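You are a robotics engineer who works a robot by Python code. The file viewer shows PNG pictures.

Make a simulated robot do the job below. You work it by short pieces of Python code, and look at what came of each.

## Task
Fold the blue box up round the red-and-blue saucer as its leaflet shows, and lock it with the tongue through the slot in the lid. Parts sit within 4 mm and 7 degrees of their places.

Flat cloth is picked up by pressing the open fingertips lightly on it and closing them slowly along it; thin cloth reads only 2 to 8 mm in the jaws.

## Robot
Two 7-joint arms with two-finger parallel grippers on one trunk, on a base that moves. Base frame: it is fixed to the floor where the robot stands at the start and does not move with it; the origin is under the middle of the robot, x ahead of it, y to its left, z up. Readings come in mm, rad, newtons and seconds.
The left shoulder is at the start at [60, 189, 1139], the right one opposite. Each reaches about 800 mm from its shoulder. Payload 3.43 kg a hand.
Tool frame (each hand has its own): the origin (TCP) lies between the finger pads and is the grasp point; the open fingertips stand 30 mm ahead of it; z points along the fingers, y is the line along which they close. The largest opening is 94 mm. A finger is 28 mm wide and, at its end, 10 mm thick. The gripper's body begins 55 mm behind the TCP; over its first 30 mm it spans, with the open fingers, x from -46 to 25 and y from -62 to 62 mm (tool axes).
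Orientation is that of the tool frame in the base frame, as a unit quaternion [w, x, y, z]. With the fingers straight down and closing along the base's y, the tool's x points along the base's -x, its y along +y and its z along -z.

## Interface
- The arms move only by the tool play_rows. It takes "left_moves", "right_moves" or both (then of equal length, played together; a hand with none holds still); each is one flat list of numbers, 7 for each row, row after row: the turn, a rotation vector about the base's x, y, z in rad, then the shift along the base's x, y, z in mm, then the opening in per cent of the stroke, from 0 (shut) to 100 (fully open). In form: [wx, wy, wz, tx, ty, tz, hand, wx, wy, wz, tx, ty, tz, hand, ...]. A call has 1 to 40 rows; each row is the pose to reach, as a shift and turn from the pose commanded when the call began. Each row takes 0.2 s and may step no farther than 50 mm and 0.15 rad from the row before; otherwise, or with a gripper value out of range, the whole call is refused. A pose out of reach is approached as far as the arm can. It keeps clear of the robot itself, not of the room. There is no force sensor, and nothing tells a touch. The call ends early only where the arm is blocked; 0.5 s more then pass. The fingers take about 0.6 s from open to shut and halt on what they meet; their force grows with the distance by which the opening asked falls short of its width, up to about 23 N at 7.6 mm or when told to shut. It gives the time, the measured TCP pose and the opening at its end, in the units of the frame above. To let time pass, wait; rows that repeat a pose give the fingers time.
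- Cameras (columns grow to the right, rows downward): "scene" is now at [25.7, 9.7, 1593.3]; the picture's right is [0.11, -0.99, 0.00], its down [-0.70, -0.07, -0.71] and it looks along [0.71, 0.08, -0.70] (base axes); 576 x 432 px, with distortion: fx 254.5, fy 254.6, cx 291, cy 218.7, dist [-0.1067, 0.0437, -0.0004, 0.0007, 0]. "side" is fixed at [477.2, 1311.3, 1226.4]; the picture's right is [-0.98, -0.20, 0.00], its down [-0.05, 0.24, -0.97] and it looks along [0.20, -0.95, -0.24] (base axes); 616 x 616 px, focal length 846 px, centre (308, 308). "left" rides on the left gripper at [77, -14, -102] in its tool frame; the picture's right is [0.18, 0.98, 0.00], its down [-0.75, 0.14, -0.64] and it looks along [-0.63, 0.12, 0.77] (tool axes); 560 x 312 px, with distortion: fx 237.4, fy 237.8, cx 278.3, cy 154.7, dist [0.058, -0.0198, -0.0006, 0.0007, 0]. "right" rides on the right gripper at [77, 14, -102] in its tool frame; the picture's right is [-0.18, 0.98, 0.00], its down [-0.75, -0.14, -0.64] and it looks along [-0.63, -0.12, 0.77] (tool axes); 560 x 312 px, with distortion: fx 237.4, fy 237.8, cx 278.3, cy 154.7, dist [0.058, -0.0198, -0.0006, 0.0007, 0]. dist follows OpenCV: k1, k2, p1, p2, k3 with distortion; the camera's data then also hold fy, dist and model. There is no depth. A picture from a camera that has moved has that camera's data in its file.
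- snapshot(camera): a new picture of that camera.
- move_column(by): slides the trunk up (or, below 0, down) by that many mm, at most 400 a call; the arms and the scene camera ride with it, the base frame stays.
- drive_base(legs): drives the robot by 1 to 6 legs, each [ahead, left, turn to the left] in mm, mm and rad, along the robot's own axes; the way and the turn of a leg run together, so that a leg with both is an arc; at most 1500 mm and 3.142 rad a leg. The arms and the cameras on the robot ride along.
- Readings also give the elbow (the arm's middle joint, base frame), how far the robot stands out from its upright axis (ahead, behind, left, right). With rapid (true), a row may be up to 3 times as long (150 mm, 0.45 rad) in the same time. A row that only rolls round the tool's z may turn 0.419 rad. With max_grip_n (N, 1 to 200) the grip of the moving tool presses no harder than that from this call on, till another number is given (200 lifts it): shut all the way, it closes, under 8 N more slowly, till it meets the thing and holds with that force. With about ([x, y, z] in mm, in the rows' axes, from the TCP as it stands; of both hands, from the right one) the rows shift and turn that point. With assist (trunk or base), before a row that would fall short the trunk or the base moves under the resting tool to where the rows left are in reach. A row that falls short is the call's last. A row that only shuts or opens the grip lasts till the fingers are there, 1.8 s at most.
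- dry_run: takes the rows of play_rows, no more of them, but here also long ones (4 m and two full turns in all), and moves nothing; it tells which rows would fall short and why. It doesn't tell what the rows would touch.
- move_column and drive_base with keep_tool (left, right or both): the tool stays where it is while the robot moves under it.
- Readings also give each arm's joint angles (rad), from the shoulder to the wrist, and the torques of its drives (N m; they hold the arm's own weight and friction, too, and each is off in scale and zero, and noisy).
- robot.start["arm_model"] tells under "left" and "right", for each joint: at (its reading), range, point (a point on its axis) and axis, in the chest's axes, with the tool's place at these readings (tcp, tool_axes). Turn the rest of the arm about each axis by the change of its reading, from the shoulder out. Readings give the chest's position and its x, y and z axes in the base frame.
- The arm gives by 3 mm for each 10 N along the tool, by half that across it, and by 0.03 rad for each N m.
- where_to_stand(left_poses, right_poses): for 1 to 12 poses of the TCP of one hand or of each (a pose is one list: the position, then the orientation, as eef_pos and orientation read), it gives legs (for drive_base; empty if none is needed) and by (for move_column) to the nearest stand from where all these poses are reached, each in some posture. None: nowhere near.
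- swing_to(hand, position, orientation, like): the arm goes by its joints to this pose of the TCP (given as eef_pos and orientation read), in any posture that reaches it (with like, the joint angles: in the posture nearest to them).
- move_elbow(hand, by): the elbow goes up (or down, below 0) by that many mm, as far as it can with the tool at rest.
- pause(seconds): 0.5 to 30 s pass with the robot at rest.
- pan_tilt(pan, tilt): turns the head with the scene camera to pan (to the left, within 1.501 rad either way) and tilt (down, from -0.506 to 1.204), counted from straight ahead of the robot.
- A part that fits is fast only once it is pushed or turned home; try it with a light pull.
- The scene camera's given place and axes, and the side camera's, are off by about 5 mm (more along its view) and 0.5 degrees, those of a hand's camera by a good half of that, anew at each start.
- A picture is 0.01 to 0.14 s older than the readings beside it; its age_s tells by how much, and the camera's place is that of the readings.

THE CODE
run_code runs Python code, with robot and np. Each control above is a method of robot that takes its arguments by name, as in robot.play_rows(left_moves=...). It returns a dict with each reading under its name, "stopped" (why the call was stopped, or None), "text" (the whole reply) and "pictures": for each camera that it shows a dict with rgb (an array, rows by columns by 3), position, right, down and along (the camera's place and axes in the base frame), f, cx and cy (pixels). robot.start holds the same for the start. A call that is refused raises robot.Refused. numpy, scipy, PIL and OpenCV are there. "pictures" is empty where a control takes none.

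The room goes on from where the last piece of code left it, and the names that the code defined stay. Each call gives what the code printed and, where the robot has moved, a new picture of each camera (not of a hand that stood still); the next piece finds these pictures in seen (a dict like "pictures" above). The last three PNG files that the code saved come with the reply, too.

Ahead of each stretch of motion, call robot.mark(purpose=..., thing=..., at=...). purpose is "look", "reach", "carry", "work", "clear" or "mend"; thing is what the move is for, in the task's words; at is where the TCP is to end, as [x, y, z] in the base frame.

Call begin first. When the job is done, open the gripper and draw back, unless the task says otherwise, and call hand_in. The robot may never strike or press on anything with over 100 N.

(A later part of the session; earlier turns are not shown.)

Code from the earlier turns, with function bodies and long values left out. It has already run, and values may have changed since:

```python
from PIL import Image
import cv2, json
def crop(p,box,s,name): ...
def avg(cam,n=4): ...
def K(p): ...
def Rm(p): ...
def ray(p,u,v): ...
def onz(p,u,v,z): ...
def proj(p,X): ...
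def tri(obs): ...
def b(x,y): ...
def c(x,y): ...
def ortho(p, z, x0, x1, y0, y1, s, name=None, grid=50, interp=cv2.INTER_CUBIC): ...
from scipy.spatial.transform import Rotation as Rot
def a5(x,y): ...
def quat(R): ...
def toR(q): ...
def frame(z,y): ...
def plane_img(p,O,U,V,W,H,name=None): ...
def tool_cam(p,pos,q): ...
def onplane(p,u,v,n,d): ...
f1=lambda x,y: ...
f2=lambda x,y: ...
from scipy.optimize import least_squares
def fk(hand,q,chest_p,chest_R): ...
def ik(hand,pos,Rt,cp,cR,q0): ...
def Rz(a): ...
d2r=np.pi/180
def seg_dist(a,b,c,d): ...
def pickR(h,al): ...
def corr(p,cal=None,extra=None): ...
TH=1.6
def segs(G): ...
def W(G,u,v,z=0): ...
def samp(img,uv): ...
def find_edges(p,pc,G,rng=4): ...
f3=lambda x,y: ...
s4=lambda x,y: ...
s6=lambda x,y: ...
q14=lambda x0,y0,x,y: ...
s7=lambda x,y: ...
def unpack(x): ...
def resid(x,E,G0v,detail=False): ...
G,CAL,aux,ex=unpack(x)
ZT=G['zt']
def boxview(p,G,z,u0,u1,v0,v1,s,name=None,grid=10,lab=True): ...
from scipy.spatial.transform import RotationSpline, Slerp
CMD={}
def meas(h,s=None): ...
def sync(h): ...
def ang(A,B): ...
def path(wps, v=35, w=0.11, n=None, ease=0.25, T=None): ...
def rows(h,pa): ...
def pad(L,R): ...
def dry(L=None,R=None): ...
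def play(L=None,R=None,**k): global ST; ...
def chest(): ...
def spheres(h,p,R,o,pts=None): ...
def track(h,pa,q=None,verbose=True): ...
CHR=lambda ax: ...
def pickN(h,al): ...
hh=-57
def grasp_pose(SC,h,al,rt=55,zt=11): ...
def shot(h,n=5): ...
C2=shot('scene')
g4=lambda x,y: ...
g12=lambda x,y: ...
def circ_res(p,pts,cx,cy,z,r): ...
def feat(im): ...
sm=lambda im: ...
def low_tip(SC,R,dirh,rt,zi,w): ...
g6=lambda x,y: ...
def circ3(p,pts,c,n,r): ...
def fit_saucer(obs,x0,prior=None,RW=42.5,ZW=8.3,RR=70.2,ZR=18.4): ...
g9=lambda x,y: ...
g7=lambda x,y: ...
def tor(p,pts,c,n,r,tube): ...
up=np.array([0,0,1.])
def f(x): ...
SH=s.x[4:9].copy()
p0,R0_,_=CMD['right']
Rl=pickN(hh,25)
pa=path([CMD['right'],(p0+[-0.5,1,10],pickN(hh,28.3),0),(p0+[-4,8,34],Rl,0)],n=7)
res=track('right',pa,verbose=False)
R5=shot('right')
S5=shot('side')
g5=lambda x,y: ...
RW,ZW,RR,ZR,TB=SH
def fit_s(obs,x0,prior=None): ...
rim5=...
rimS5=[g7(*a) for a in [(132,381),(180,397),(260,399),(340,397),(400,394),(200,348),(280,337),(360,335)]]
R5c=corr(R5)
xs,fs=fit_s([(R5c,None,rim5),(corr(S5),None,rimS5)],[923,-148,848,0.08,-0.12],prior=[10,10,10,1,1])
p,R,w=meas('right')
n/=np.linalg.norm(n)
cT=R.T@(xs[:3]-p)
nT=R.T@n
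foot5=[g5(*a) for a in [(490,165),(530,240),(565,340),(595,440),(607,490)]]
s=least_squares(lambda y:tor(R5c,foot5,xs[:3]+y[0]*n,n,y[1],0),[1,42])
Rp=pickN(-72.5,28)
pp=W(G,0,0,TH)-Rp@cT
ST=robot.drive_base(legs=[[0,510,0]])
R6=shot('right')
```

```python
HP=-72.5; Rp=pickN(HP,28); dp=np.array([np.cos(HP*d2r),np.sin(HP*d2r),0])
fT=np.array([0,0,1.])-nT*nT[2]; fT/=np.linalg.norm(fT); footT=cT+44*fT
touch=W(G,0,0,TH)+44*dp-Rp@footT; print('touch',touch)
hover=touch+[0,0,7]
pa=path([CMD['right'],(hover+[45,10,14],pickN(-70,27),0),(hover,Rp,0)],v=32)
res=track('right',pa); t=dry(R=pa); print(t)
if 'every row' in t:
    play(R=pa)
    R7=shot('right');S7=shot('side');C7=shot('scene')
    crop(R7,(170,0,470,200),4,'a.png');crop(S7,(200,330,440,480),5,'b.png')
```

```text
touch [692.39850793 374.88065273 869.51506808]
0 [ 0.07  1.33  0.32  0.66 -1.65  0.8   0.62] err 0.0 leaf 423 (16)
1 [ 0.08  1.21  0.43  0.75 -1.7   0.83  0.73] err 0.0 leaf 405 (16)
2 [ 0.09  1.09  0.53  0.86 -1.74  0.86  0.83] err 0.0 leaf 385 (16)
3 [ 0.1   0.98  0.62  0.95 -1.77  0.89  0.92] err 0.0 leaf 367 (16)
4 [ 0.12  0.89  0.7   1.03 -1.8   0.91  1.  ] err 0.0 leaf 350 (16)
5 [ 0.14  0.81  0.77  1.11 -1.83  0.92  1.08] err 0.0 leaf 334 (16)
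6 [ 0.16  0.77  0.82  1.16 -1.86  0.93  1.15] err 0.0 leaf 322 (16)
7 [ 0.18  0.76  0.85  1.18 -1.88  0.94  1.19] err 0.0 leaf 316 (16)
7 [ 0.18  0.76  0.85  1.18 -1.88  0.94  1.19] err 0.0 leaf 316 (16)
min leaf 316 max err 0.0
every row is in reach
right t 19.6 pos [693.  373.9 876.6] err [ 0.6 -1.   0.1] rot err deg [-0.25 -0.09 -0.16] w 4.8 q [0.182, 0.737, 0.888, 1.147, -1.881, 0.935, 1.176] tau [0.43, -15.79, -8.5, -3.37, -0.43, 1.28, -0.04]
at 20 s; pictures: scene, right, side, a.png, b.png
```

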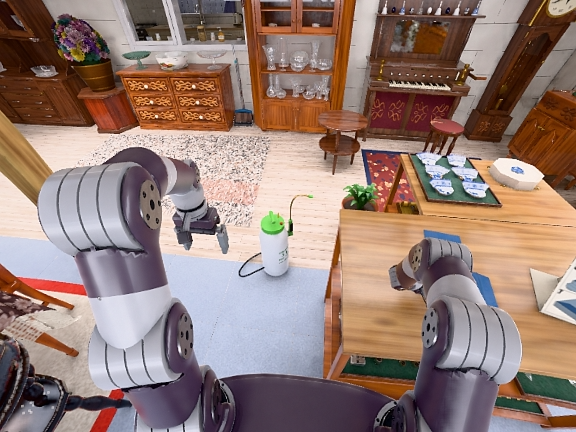

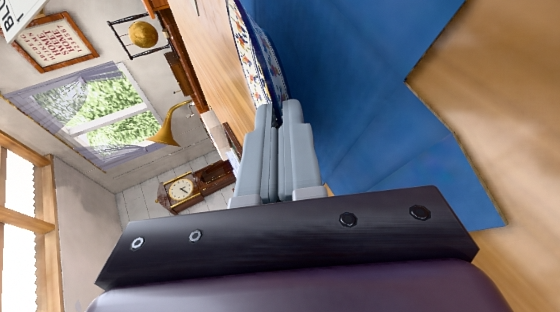

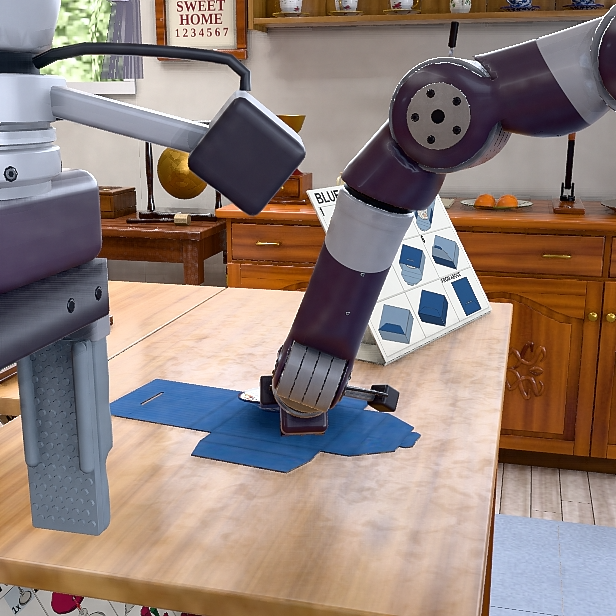

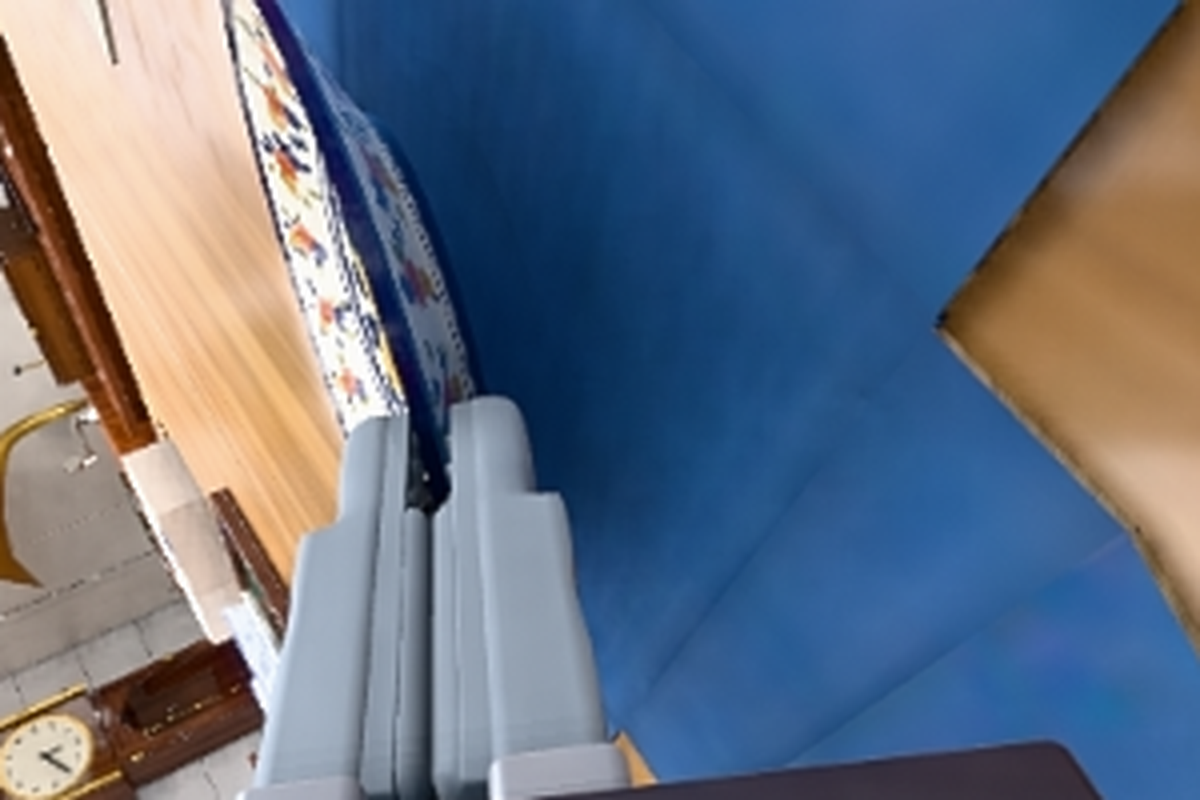

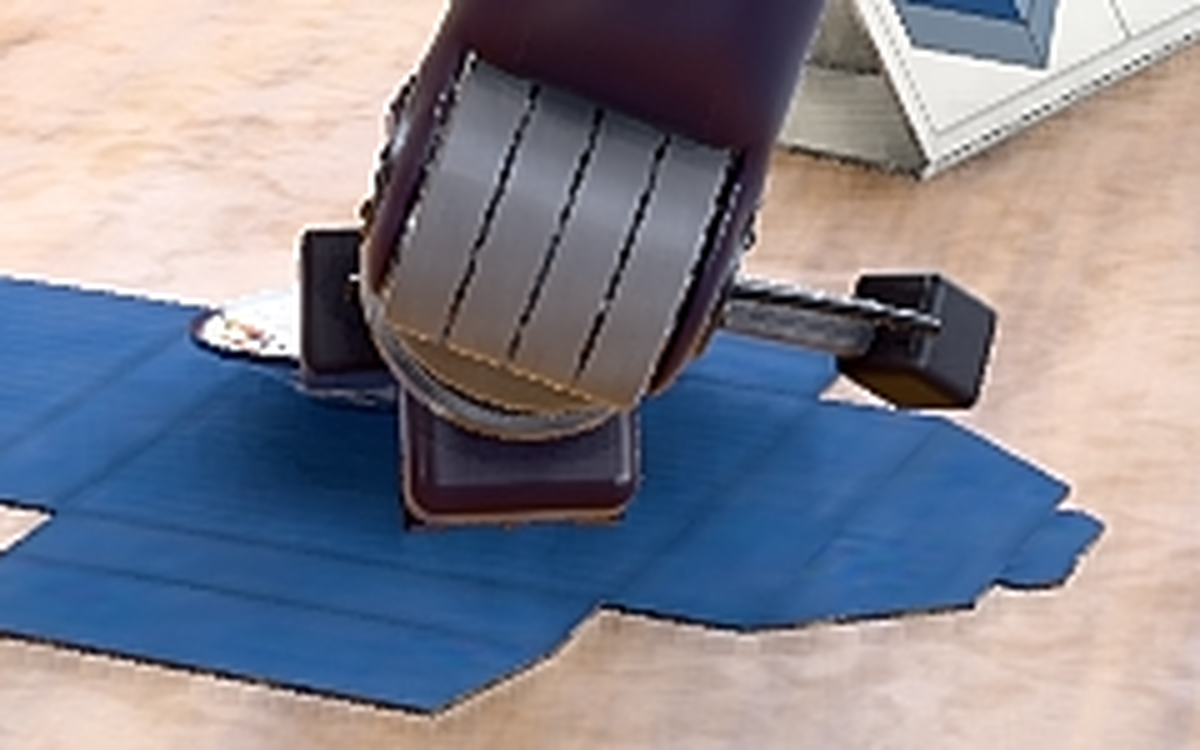

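```python
def fit_blank(pics,G,free=('cx','cy','yaw'),rngs=(7,4,2),keep=None):
    G=dict(G)
    for rng in rngs:
        E=[find_edges(p,p,G,rng) for p in pics]
        if keep is not None: E=[e[np.isin(e[:,0],keep)] if len(e) else e for e in E]
        S=segs(G);A_=np.array([s[0] for s in S],float);B_=np.array([s[1] for s in S],float)
        def f(x):
            g=dict(G);g.update(zip(free,x));o=[]
            for p,e in zip(pics,E):
                if len(e):
                    i=e[:,0].astype(int); m=A_[i]+e[:,1:2]*(B_[i]-A_[i]); o.append(((proj(p,W(g,m[:,0],m[:,1],e[:,2]))-e[:,3:5])*e[:,5:7]).sum(1))
            return np.concatenate(o)
        s=least_squares(f,[G[k] for k in free],loss='soft_l1',f_scale=0.5,x_scale='jac'); G.update(zip(free,s.x))
    print({k:round(float(G[k]),4 if k=='yaw' else 1) for k in free},[len(e) for e in E],'rms',np.sqrt((s.fun**2).mean()).round(2)); return G
def overlay(p,lines,box,s,name=None,col=(255,255,0)):
    im=np.array(Image.fromarray(p['rgb']).crop(box).resize((int((box[2]-box[0])*s),int((box[3]-box[1])*s)),Image.BICUBIC))
    for ln in lines:
        ln=np.array(ln,float); X=np.vstack([a+np.linspace(0,1,max(2,int(np.linalg.norm(b_-a)/2.5)))[:,None]*(b_-a) for a,b_ in zip(ln[:-1],ln[1:])])
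        X=X[(X-p['position'])@np.array(p['along'])>20]
        if len(X):
            for q in (proj(p,X)+.5-box[:2])*s:
                if abs(q).max()<5000: cv2.circle(im,(int(q[0]),int(q[1])),1,col,-1)
    if name: Image.fromarray(im).save(name)
    return im
R7c=corr(R7)
fit_blank([R7c],G);fit_blank([corr(S7)],G)
overlay(R7c,[[W(G,*a,TH),W(G,*b_,TH)] for a,b_,s in segs(G)],(200,0,560,260),3.6,'a.png');
crop(R7,(385,40,455,130),12,'b.png')
```

```text
{'cx': 715.7, 'cy': 301.2, 'yaw': -0.2098} [35] rms 0.46
{'cx': 716.1, 'cy': 302.0, 'yaw': -0.2006} [245] rms 0.29
at 20 s; pictures: a.png, b.png
```

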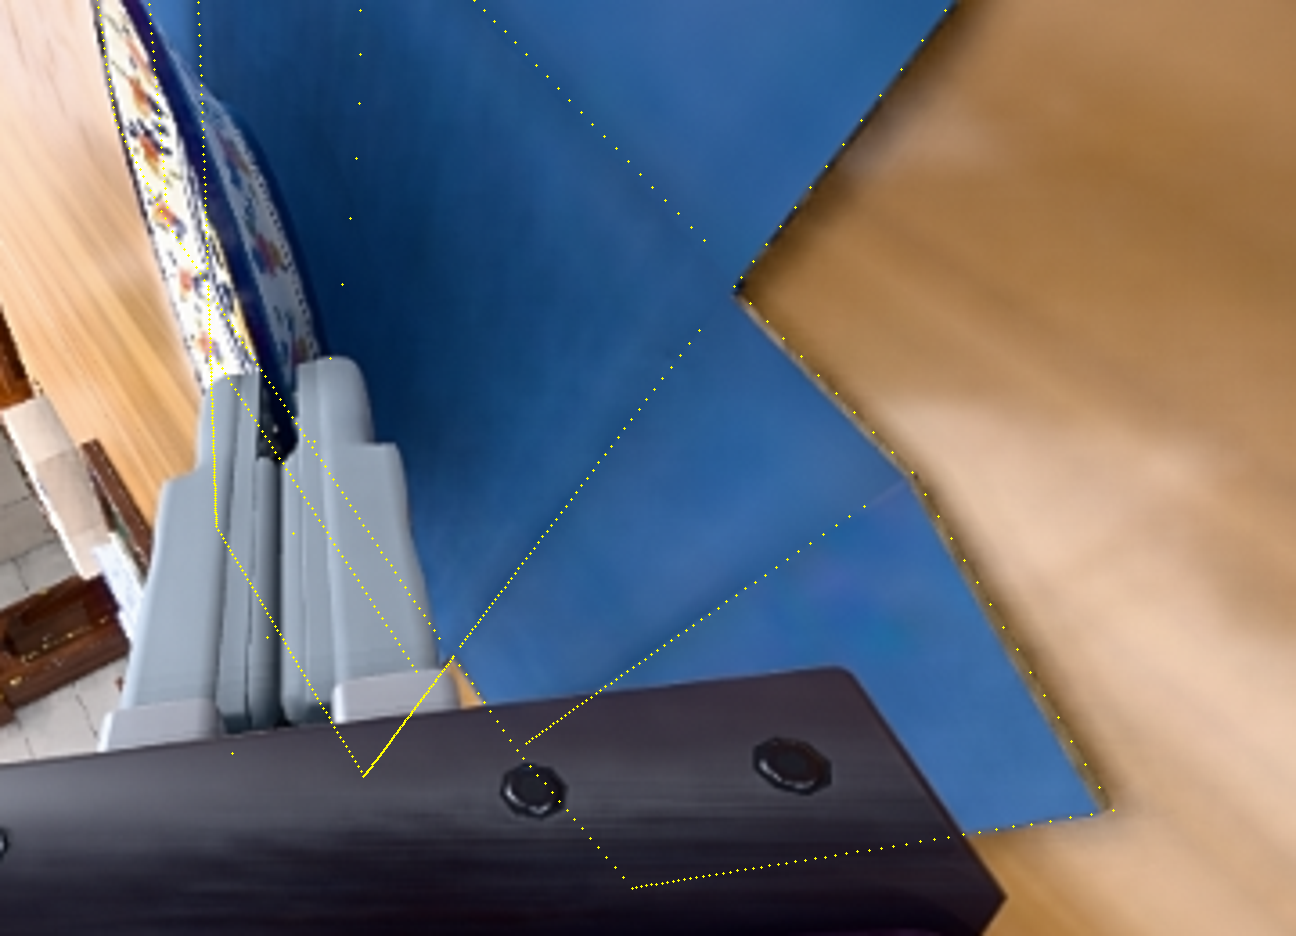

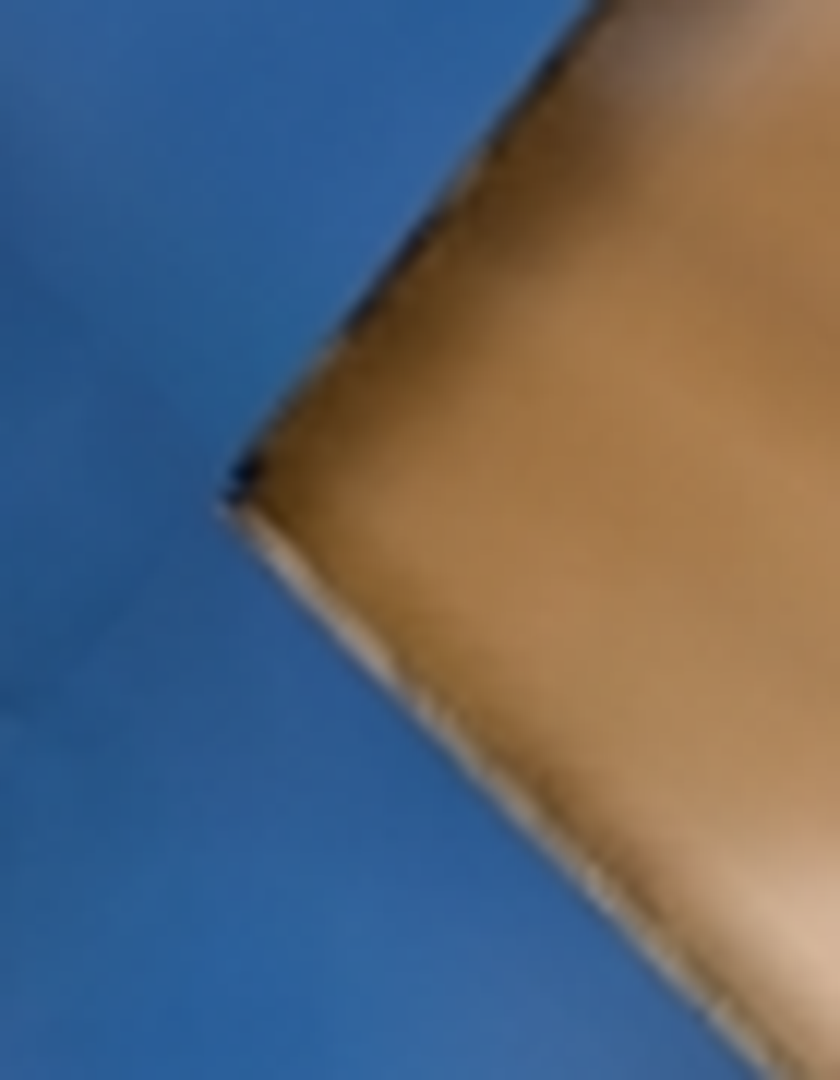

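```python
p,R,w=meas('right'); off=np.array([0.3,-0.5,0.1])
F=W(G,0,0,TH)+44*dp; gp=touch+Rp@np.array([0,0,22.]); axis=np.cross([0,0,1.],dp)  # + turns nose-down
pa=[(touch+[0,0,4]-off,Rp,0),(touch+[0,0,1]-off,Rp,0)]
for a in(1.5,3.5,5.5,7.3,8.6,9.2):
    g2=F+Rot.from_rotvec(-axis*a*d2r).apply(gp-F); pa.append((touch+(g2-gp)-off,Rp,0))
print([q[0].round(1) for q in pa])
pe=pa[-1][0]
pa+=[(pe,Rp,9),(pe-Rp[:,1]*0.5,Rp,12),(pe-Rp[:,1]*1.0,Rp,13)]
robot.mark(purpose="carry",thing="red-and-blue saucer",at=[float(a) for a in pe])
play(R=pa)
R8=shot('right');S8=shot('side')
crop(R8,(170,0,380,200),5,'a.png');crop(S8,(200,330,440,480),5,'b.png')
```

```text
[array([692.1, 375.4, 873.4]), array([692.1, 375.4, 870.4]), array([691.8, 376.3, 866.8]), array([691.5, 377.3, 863.2]), array([691.2, 378.3, 859.5]), array([690.9, 379.1, 856.2]), array([690.8, 379.5, 853.9]), array([690.7, 379.7, 852.8])]
right t 22.2 pos [688.9 380.6 853.4] err [-2.   1.3 -0.2] rot err deg [-0.22 -0.28 -0.04] w 13.2 q [0.166, 0.799, 0.904, 1.105, -1.894, 0.951, 1.216] tau [0.23, -15.59, -7.83, -2.75, -0.35, 1.1, -0.02]
at 22 s; pictures: scene, right, side, a.png, b.png
```

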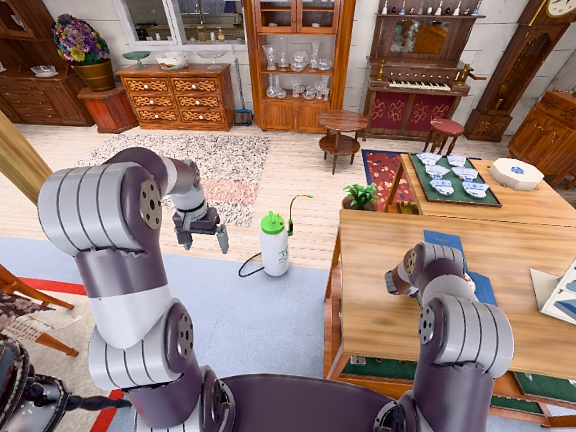

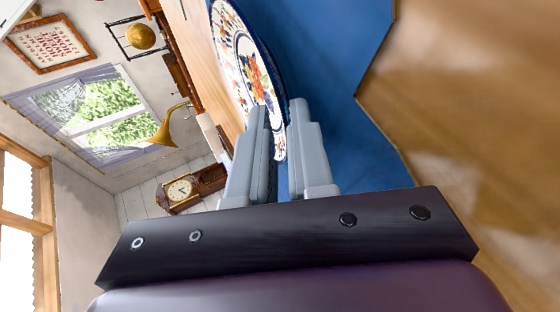

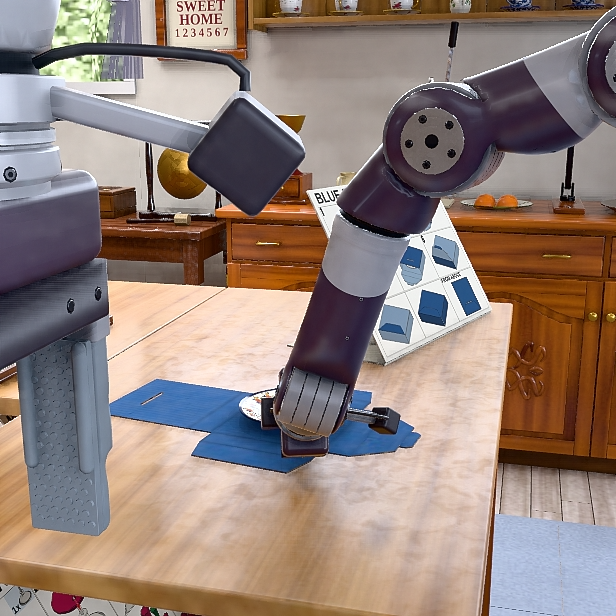

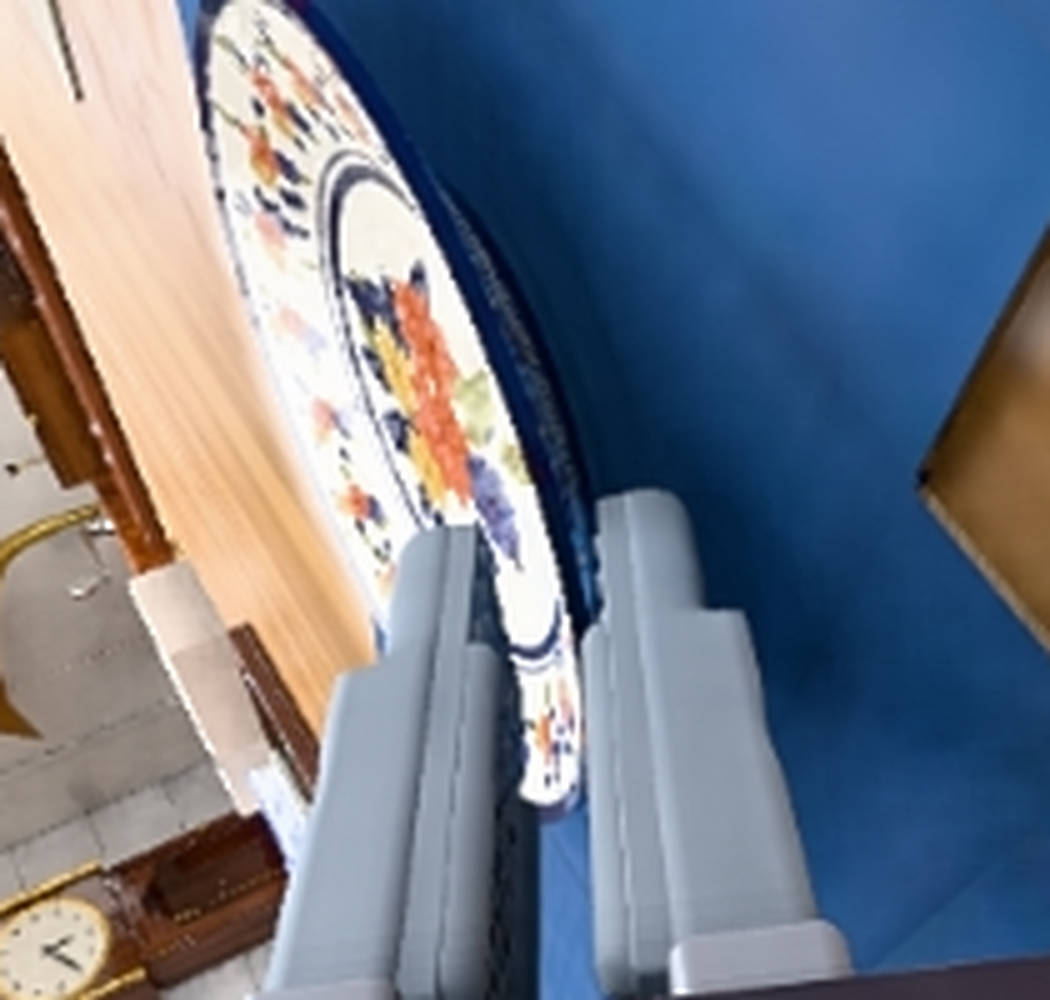

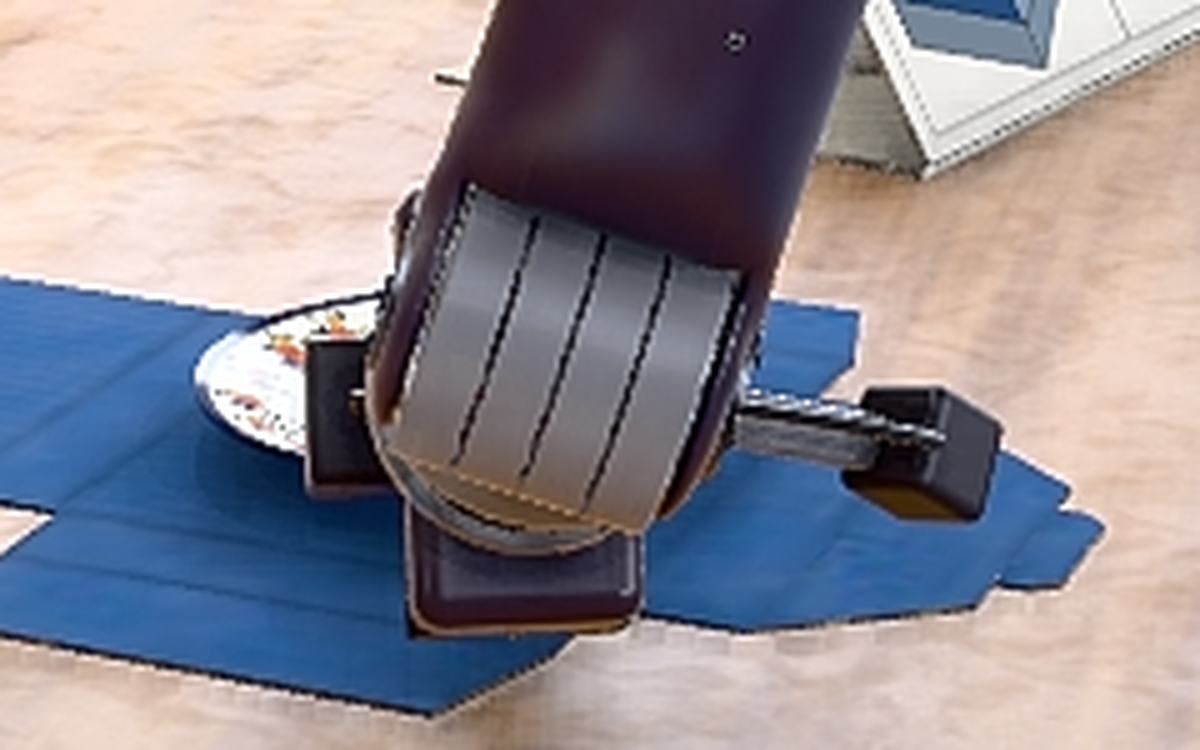

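```python
R8c=corr(R8);S8c=corr(S8)
Gr=fit_blank([R8c],G,free=('cx','cy'));Gs=fit_blank([S8c],G)
well8=[g5(*a) for a in [(362,171),(337,200),(335,260),(352,345),(385,440),(415,505),(512,652),(535,656),(555,630),(392,183)]]
rim8=[g5(*a) for a in [(203,8),(193,60),(200,130),(215,215),(555,820),(580,795),(310,5),(365,75),(420,165),(480,290),(530,430),(568,560)]]
h5=lambda x,y:(200+x/5-.5,330+y/5-.5)
rimS8=[h5(*a) for a in [(193,385),(215,422),(260,447),(300,457),(290,310),(350,296),(240,332)]]
def tobox(G,X):
    d=np.array(X)-[G['cx'],G['cy'],G['zt']];c_,s_=np.cos(G['yaw']),np.sin(G['yaw']);return np.array([c_*d[...,0]+s_*d[...,1],-s_*d[...,0]+c_*d[...,1],d[...,2]]).T
for obs in([(R8c,well8,rim8),(S8c,None,rimS8)],[(R8c,well8,rim8)],[(S8c,None,rimS8)]):
    xs,fs=fit_s(obs,[716,302,ZT+1.5,0,0],prior=[20,20,0.5,.03,.03]);print(xs.round(3),tobox(Gs,xs[:3]).round(1),tobox(Gr,xs[:3]).round(1),np.sqrt((fs**2).mean()).round(2))
```

```text
{'cx': 720.9, 'cy': 300.4} [10] rms 0.24
{'cx': 715.8, 'cy': 302.6, 'yaw': -0.2002} [210] rms 0.2
[ 7.16420e+02  2.94942e+02  8.23437e+02  8.00000e-03 -5.00000e-03] [ 2.2 -7.4  2.6] [-3.3 -6.2  2.6] 0.64
[ 7.17060e+02  2.94384e+02  8.23646e+02 -2.00000e-03 -4.00000e-03] [ 2.9 -7.8  2.9] [-2.6 -6.6  2.9] 0.5
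[ 7.16338e+02  2.94386e+02  8.22300e+02  1.60000e-02 -8.00000e-03] [ 2.2 -7.9  1.5] [-3.3 -6.8  1.5] 0.16
at 22 s; pictures: none, as the robot has not moved
```

```python
G=dict(Gs)
def e1(G): return np.array([np.cos(G['yaw']),np.sin(G['yaw']),0])
def e2(G): return np.array([-np.sin(G['yaw']),np.cos(G['yaw']),0])
def sideR(G,s,beta):
    # s=+1 left hand; camera outward; beta>0: body leans outward, tips point inward
    o=s*e2(G); z=-np.cos(beta*d2r)*up-np.sin(beta*d2r)*o; x=np.cos(beta*d2r)*o-np.sin(beta*d2r)*up
    return np.stack([x,np.cross(z,x),z],1)
def sidePose(G,s,v,z,beta=0,u=0,w=0):
    R=sideR(G,s,beta); return (W(G,u,s*v,z)-R@np.array([-14,0,30.]),R,w)
shift=np.array([16,470,0.])
gl=sidePose(G,1,150,55);gr=sidePose(G,-1,135,55)
gl=(gl[0]+shift,gl[1],0);gr=(gr[0]+shift,gr[1],0)
p0,R0_,_=CMD['right']
pr=path([CMD['right'],(p0-dp*14+[0,0,3],R0_,17),(p0-dp*50+[0,0,35],R0_,15),(np.array([690,520,915.]),Slerp([0,1],Rot.from_matrix([R0_,gr[1]]))(0.5).as_matrix(),6),gr],T=[2,2.2,6,6],n=20)
pl=path([CMD['left'],gl],n=20)
track('right',pr);track('left',pl);t=dry(L=pl,R=pr);print(t)
```

```text
0 [ 0.17  0.81  0.9   1.1  -1.89  0.94  1.2 ] err 0.0 leaf 316 (16)
2 [ 0.15  0.79  0.91  1.12 -1.88  0.95  1.21] err 0.0 leaf 323 (16)
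4 [ 0.1   0.63  1.09  1.06 -1.8   0.96  1.16] err 0.0 leaf 344 (16)
6 [ 0.02  0.41  1.35  0.91 -1.65  0.95  1.01] err 0.0 leaf 379 (16)
8 [ 0.    0.28  1.3   1.06 -1.58  0.78  0.8 ] err 0.0 leaf 412 (16)
10 [ 0.02  0.25  1.12  1.25 -1.4   0.55  0.43] err 0.0 leaf 446 (16)
12 [ 0.02  0.36  0.83  1.42 -1.08  0.42 -0.03] err 0.0 leaf 481 (16)
14 [ 0.01  0.51  0.56  1.53 -0.59  0.4  -0.63] err 0.0 leaf 497 (0)
16 [-0.    0.6   0.45  1.5  -0.2   0.5  -1.11] err 0.0 leaf 504 (0)
18 [-0.02  0.66  0.41  1.43 -0.04  0.61 -1.33] err 0.0 leaf 510 (0)
19 [-0.02  0.69  0.4   1.41 -0.    0.65 -1.39] err 0.0 leaf 512 (0)
min leaf 316 max err 0.0
0 [ 0.25  0.31  0.02  1.86  0.    0.95 -0.29] err 0.0 leaf 1012 (16)
2 [ 0.21  0.34  0.03  1.85  0.    0.92 -0.37] err 0.0 leaf 1003 (16)
4 [ 0.17  0.4   0.05  1.82  0.    0.87 -0.51] err 0.0 leaf 989 (16)
6 [ 0.11  0.47  0.07  1.78  0.    0.83 -0.66] err 0.0 leaf 974 (16)
8 [ 0.06  0.54  0.08  1.72  0.    0.8  -0.83] err 0.0 leaf 960 (16)
10 [ 0.02  0.63  0.08  1.66  0.    0.77 -0.99] err 0.0 leaf 947 (16)
12 [-0.02  0.72  0.08  1.58  0.    0.76 -1.16] err 0.0 leaf 923 (6)
14 [-0.06  0.81  0.08  1.5   0.    0.76 -1.33] err 0.0 leaf 899 (6)
16 [-0.09  0.9   0.06  1.41  0.    0.77 -1.48] err 0.0 leaf 880 (6)
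18 [-0.11  0.96  0.05  1.35  0.    0.78 -1.58] err 0.0 leaf 868 (6)
19 [-0.12  0.98  0.05  1.32  0.    0.78 -1.62] err 0.0 leaf 865 (6)
min leaf 865 max err 0.0
every row is in reach
at 22 s; pictures: scene, side
```

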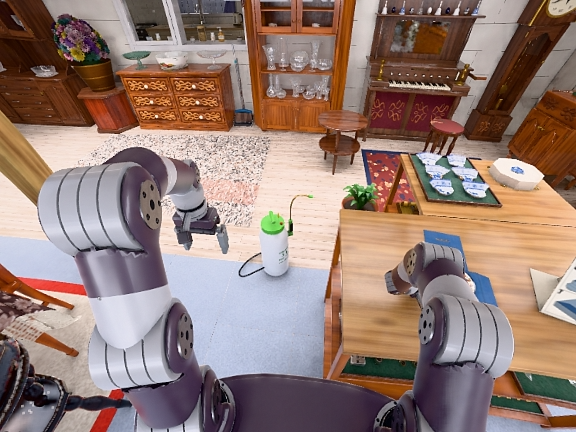

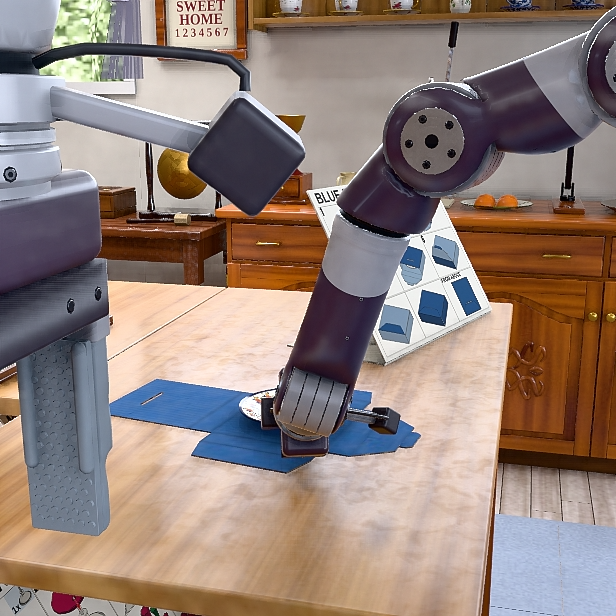

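```python
robot.mark(purpose="clear",thing="red-and-blue saucer",at=[float(a) for a in gr[0]])
play(L=pl,R=pr)
S9=shot('side');C9=shot('scene');R9=shot('right')
crop(S9,(200,330,440,480),5,'b.png')
```

```text
Traceback (most recent call last):
  File "code32", line 3, in <module>
    play(L=pl,R=pr)
    ~~~~^^^^^^^^^^^
  File "code15", line 47, in play
    ST=robot.play_rows(**kw)
Refused: row 10 steps farther than a row can; nothing moved
at 22 s; pictures: scene, side
```

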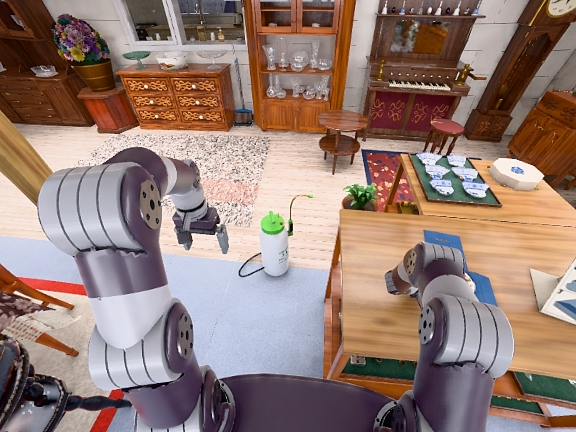

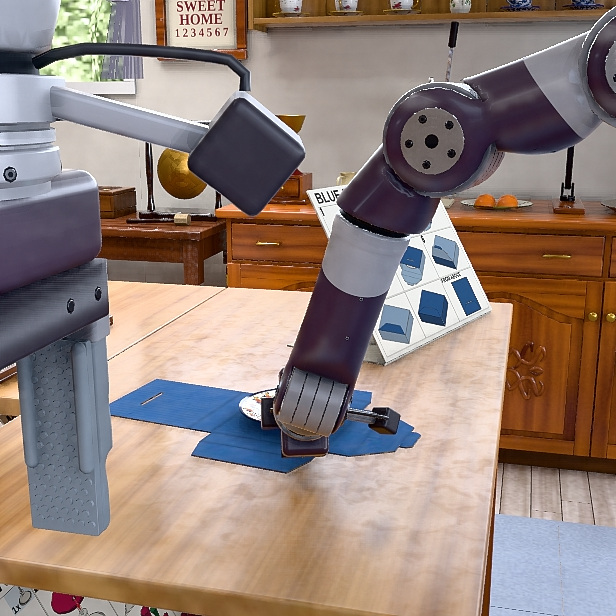

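```python
def steps(h,pa):
    q=[CMD[h]]+pa; return max(np.linalg.norm(a[0]-b_[0]) for a,b_ in zip(q[:-1],q[1:])),max(ang(a[1],b_[1]) for a,b_ in zip(q[:-1],q[1:]))
for n in range(20,30):
    pr=path([CMD['right'],(p0-dp*14+[0,0,3],R0_,17),(p0-dp*50+[0,0,35],Slerp([0,1],Rot.from_matrix([R0_,gr[1]]))(0.08).as_matrix(),15),(np.array([690,520,915.]),Slerp([0,1],Rot.from_matrix([R0_,gr[1]]))(0.55).as_matrix(),6),gr],T=[1.5,2.2,6,6],n=n)
    if steps('right',pr)[1]<0.145: break
pl=path([CMD['left'],gl],n=n);print(n,steps('right',pr),steps('left',pl))
t=dry(L=pl,R=pr);print(t)
if 'every row' in t:
    robot.mark(purpose="clear",thing="red-and-blue saucer",at=[float(a) for a in gr[0]])
    play(L=pl,R=pr)
    S9=shot('side');C9=shot('scene');R9=shot('right')
    crop(R9,(100,60,460,260),3.5,'a.png')
```

```text
20 (np.float64(22.65870293386636), np.float64(0.1245745385870455)) (np.float64(17.205177127830982), np.float64(0.10503258680173208))
every row is in reach
left t 27.3 pos [763.5 935.1 905.6] err [-0.9  1.8 -0.2] rot err deg [0.02 0.16 0.03] w 0.0 q [-0.112, 0.956, 0.084, 1.323, 0.0, 0.777, -1.621] tau [-0.06, -15.38, -8.28, -4.64, 0.02, 0.11, -0.06]
right t 27.3 pos [700.7 627.2 904.9] err [-1.4  0.6 -0.9] rot err deg [-0.1  -0.23 -0.3 ] w 0.0 q [-0.028, 0.864, 0.007, 1.682, -0.005, 0.579, -1.374] tau [0.39, -16.21, -7.97, -3.52, -0.03, 0.04, -0.02]
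at 27 s; pictures: scene, right, left, side, a.png
```

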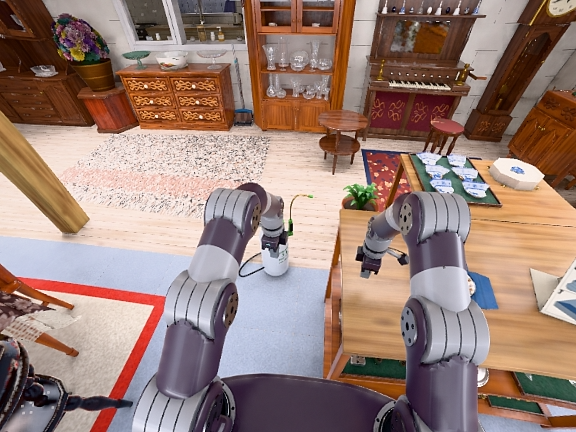

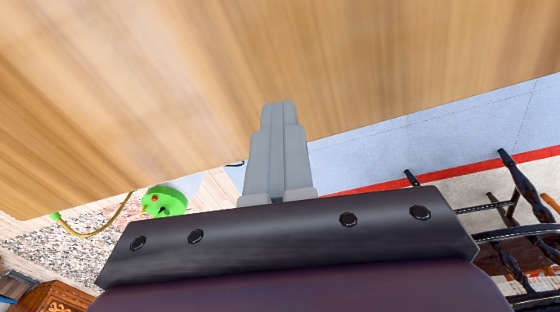

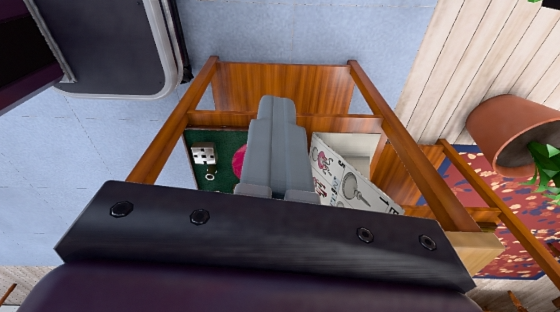

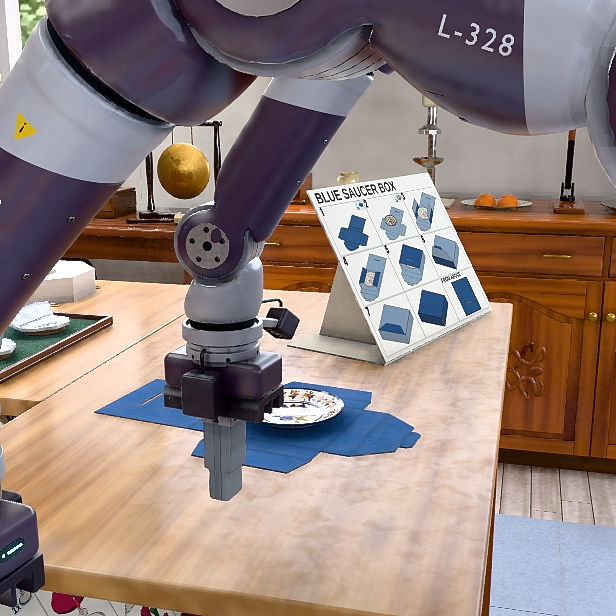

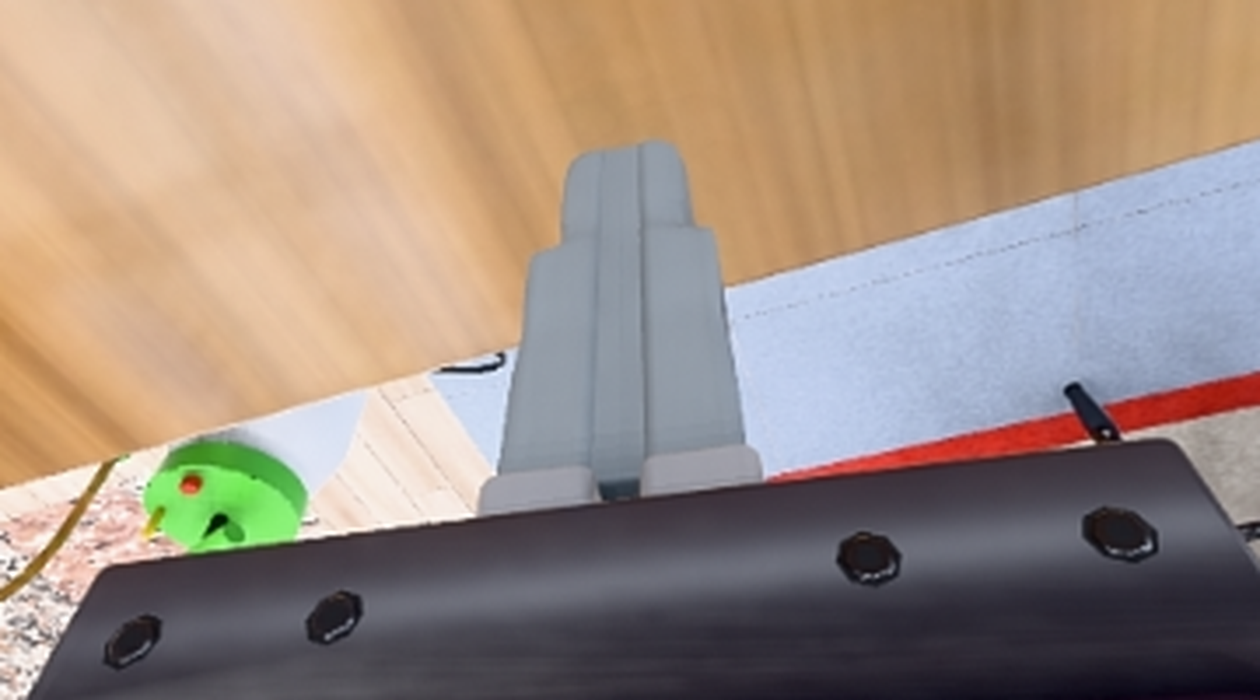

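```python
L9=shot('left');L9c=corr(L9)
crop(L9,(40,0,260,130),5,'a.png')
print(ST['robot x, y, heading'])
for z in(0,50,100,200,300): print(z,'bumper',onz(L9c,191,70,z).round(),'body',onz(L9c,178,70,z).round())
print('leg foot',onz(L9c,212,57,0).round(),onz(L9c,219,57,0).round())
```

```text
[201.1, 823.7, -0.035]
0 bumper [386. 639.   0.] body [332. 639.   0.]
50 bumper [405. 657.  50.] body [354. 658.  50.]
100 bumper [424. 676. 100.] body [375. 676. 100.]
200 bumper [462. 713. 200.] body [419. 713. 200.]
300 bumper [500. 750. 300.] body [462. 750. 300.]
leg foot [486. 691.   0.] [514. 690.   0.]
at 27 s; pictures: a.png
```

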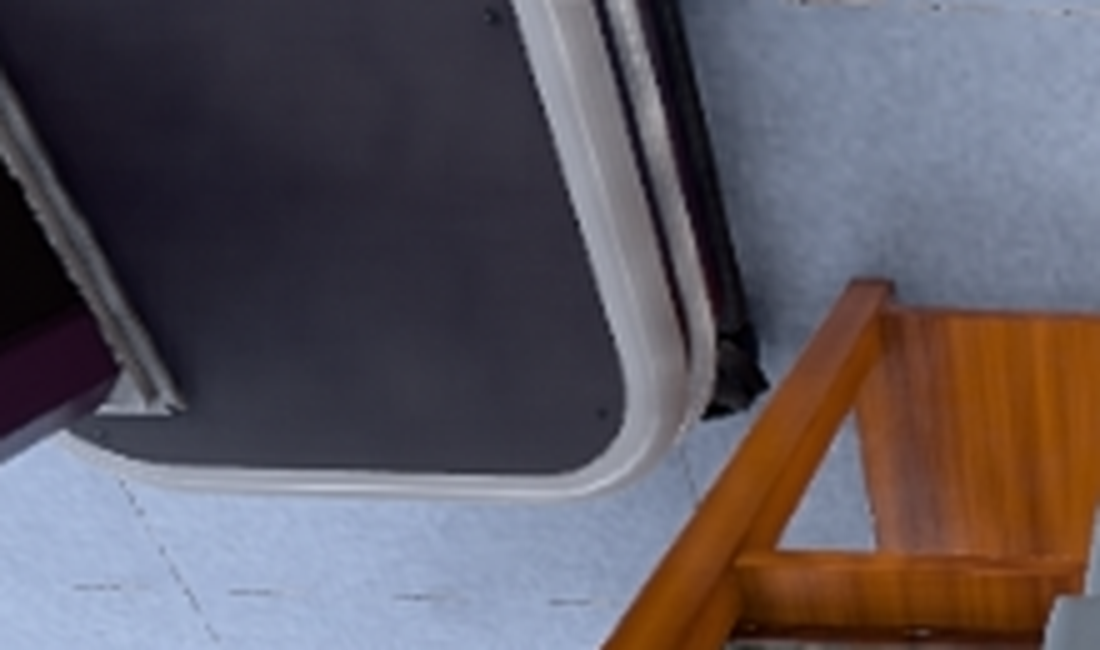

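```python
robot.mark(purpose="reach",thing="blue box side walls",at=[float(a) for a in sidePose(G,-1,148,1)[0]])
ST=robot.drive_base(legs=[[0,-478,0]]);print(ST['text'])
sync('left');sync('right')
L10=shot('left');R10=shot('right');S10=shot('side')
L10c,R10c,S10c=corr(L10),corr(R10),corr(S10)
for ps in([L10c],[R10c],[S10c],[L10c,R10c,S10c]): g=fit_blank(ps,G)
for ps in([L10c],[R10c],[L10c,R10c]): fit_blank(ps,G,free=('cx','cy','yaw','zt'))
G=g
for h in('left','right'):
    p,R,w=meas(h);print(h,tobox(G,p+R@[-14,0,30]).round(1))
crop(L10,(60,20,500,240),3,'a.png');crop(R10,(60,20,500,240),3,'b.png')
```

```text
time: 30.2
left_eef_pos: [744.5, 458.3, 905.2]
left_orientation: [0.0, 0.775, 0.632, -0.001]
left_gripper_width: 0.0
left_joint angles: [-0.112, 0.96, 0.084, 1.321, 0.0, 0.777, -1.62]
left_joint torques: [-0.42, -15.52, -9.21, -4.94, -0.02, 0.07, -0.03]
left_elbow: [528.5, 493.8, 1281.9]
right_eef_pos: [681.5, 151.3, 906.2]
right_orientation: [0.001, -0.631, 0.776, -0.003]
right_gripper_width: 0.0
right_joint angles: [-0.028, 0.864, 0.005, 1.682, -0.005, 0.581, -1.372]
right_joint torques: [0.78, -15.77, -7.96, -3.42, -0.06, 0.1, -0.02]
right_elbow: [495.5, 149.1, 1319.1]
trunk travel left (down, up): [-711.0, 279.0]
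robot x, y, heading: [181.4, 345.3, -0.046]
stands out: [610.0, 230.0, 263.0, 277.0]
chest position: [184.4, 347.8, 1138.9]
chest axes: [[0.9991, -0.0413, -0.0025], [0.0413, 0.9991, -0.0012], [0.0026, 0.0011, 1.0]]
head pan, tilt: [0.106, 0.773]
{'cx': 715.9, 'cy': 304.3, 'yaw': -0.2} [132] rms 0.44
{'cx': 717.1, 'cy': 304.4, 'yaw': -0.1996} [144] rms 0.42
{'cx': 715.7, 'cy': 302.6, 'yaw': -0.2009} [266] rms 0.22
{'cx': 716.4, 'cy': 304.0, 'yaw': -0.1978} [131, 145, 262] rms 0.54
{'cx': 715.8, 'cy': 304.0, 'yaw': -0.2005, 'zt': 820.2} [132] rms 0.4
{'cx': 717.1, 'cy': 304.2, 'yaw': -0.1999, 'zt': 821.2} [145] rms 0.39
{'cx': 716.6, 'cy': 304.3, 'yaw': -0.1978, 'zt': 821.0} [132, 143] rms 0.55
left [ -2.8 142.7  54.4]
right [  -3.9 -142.7   55.4]
at 30 s; pictures: scene, right, left, side, a.png, b.png
```

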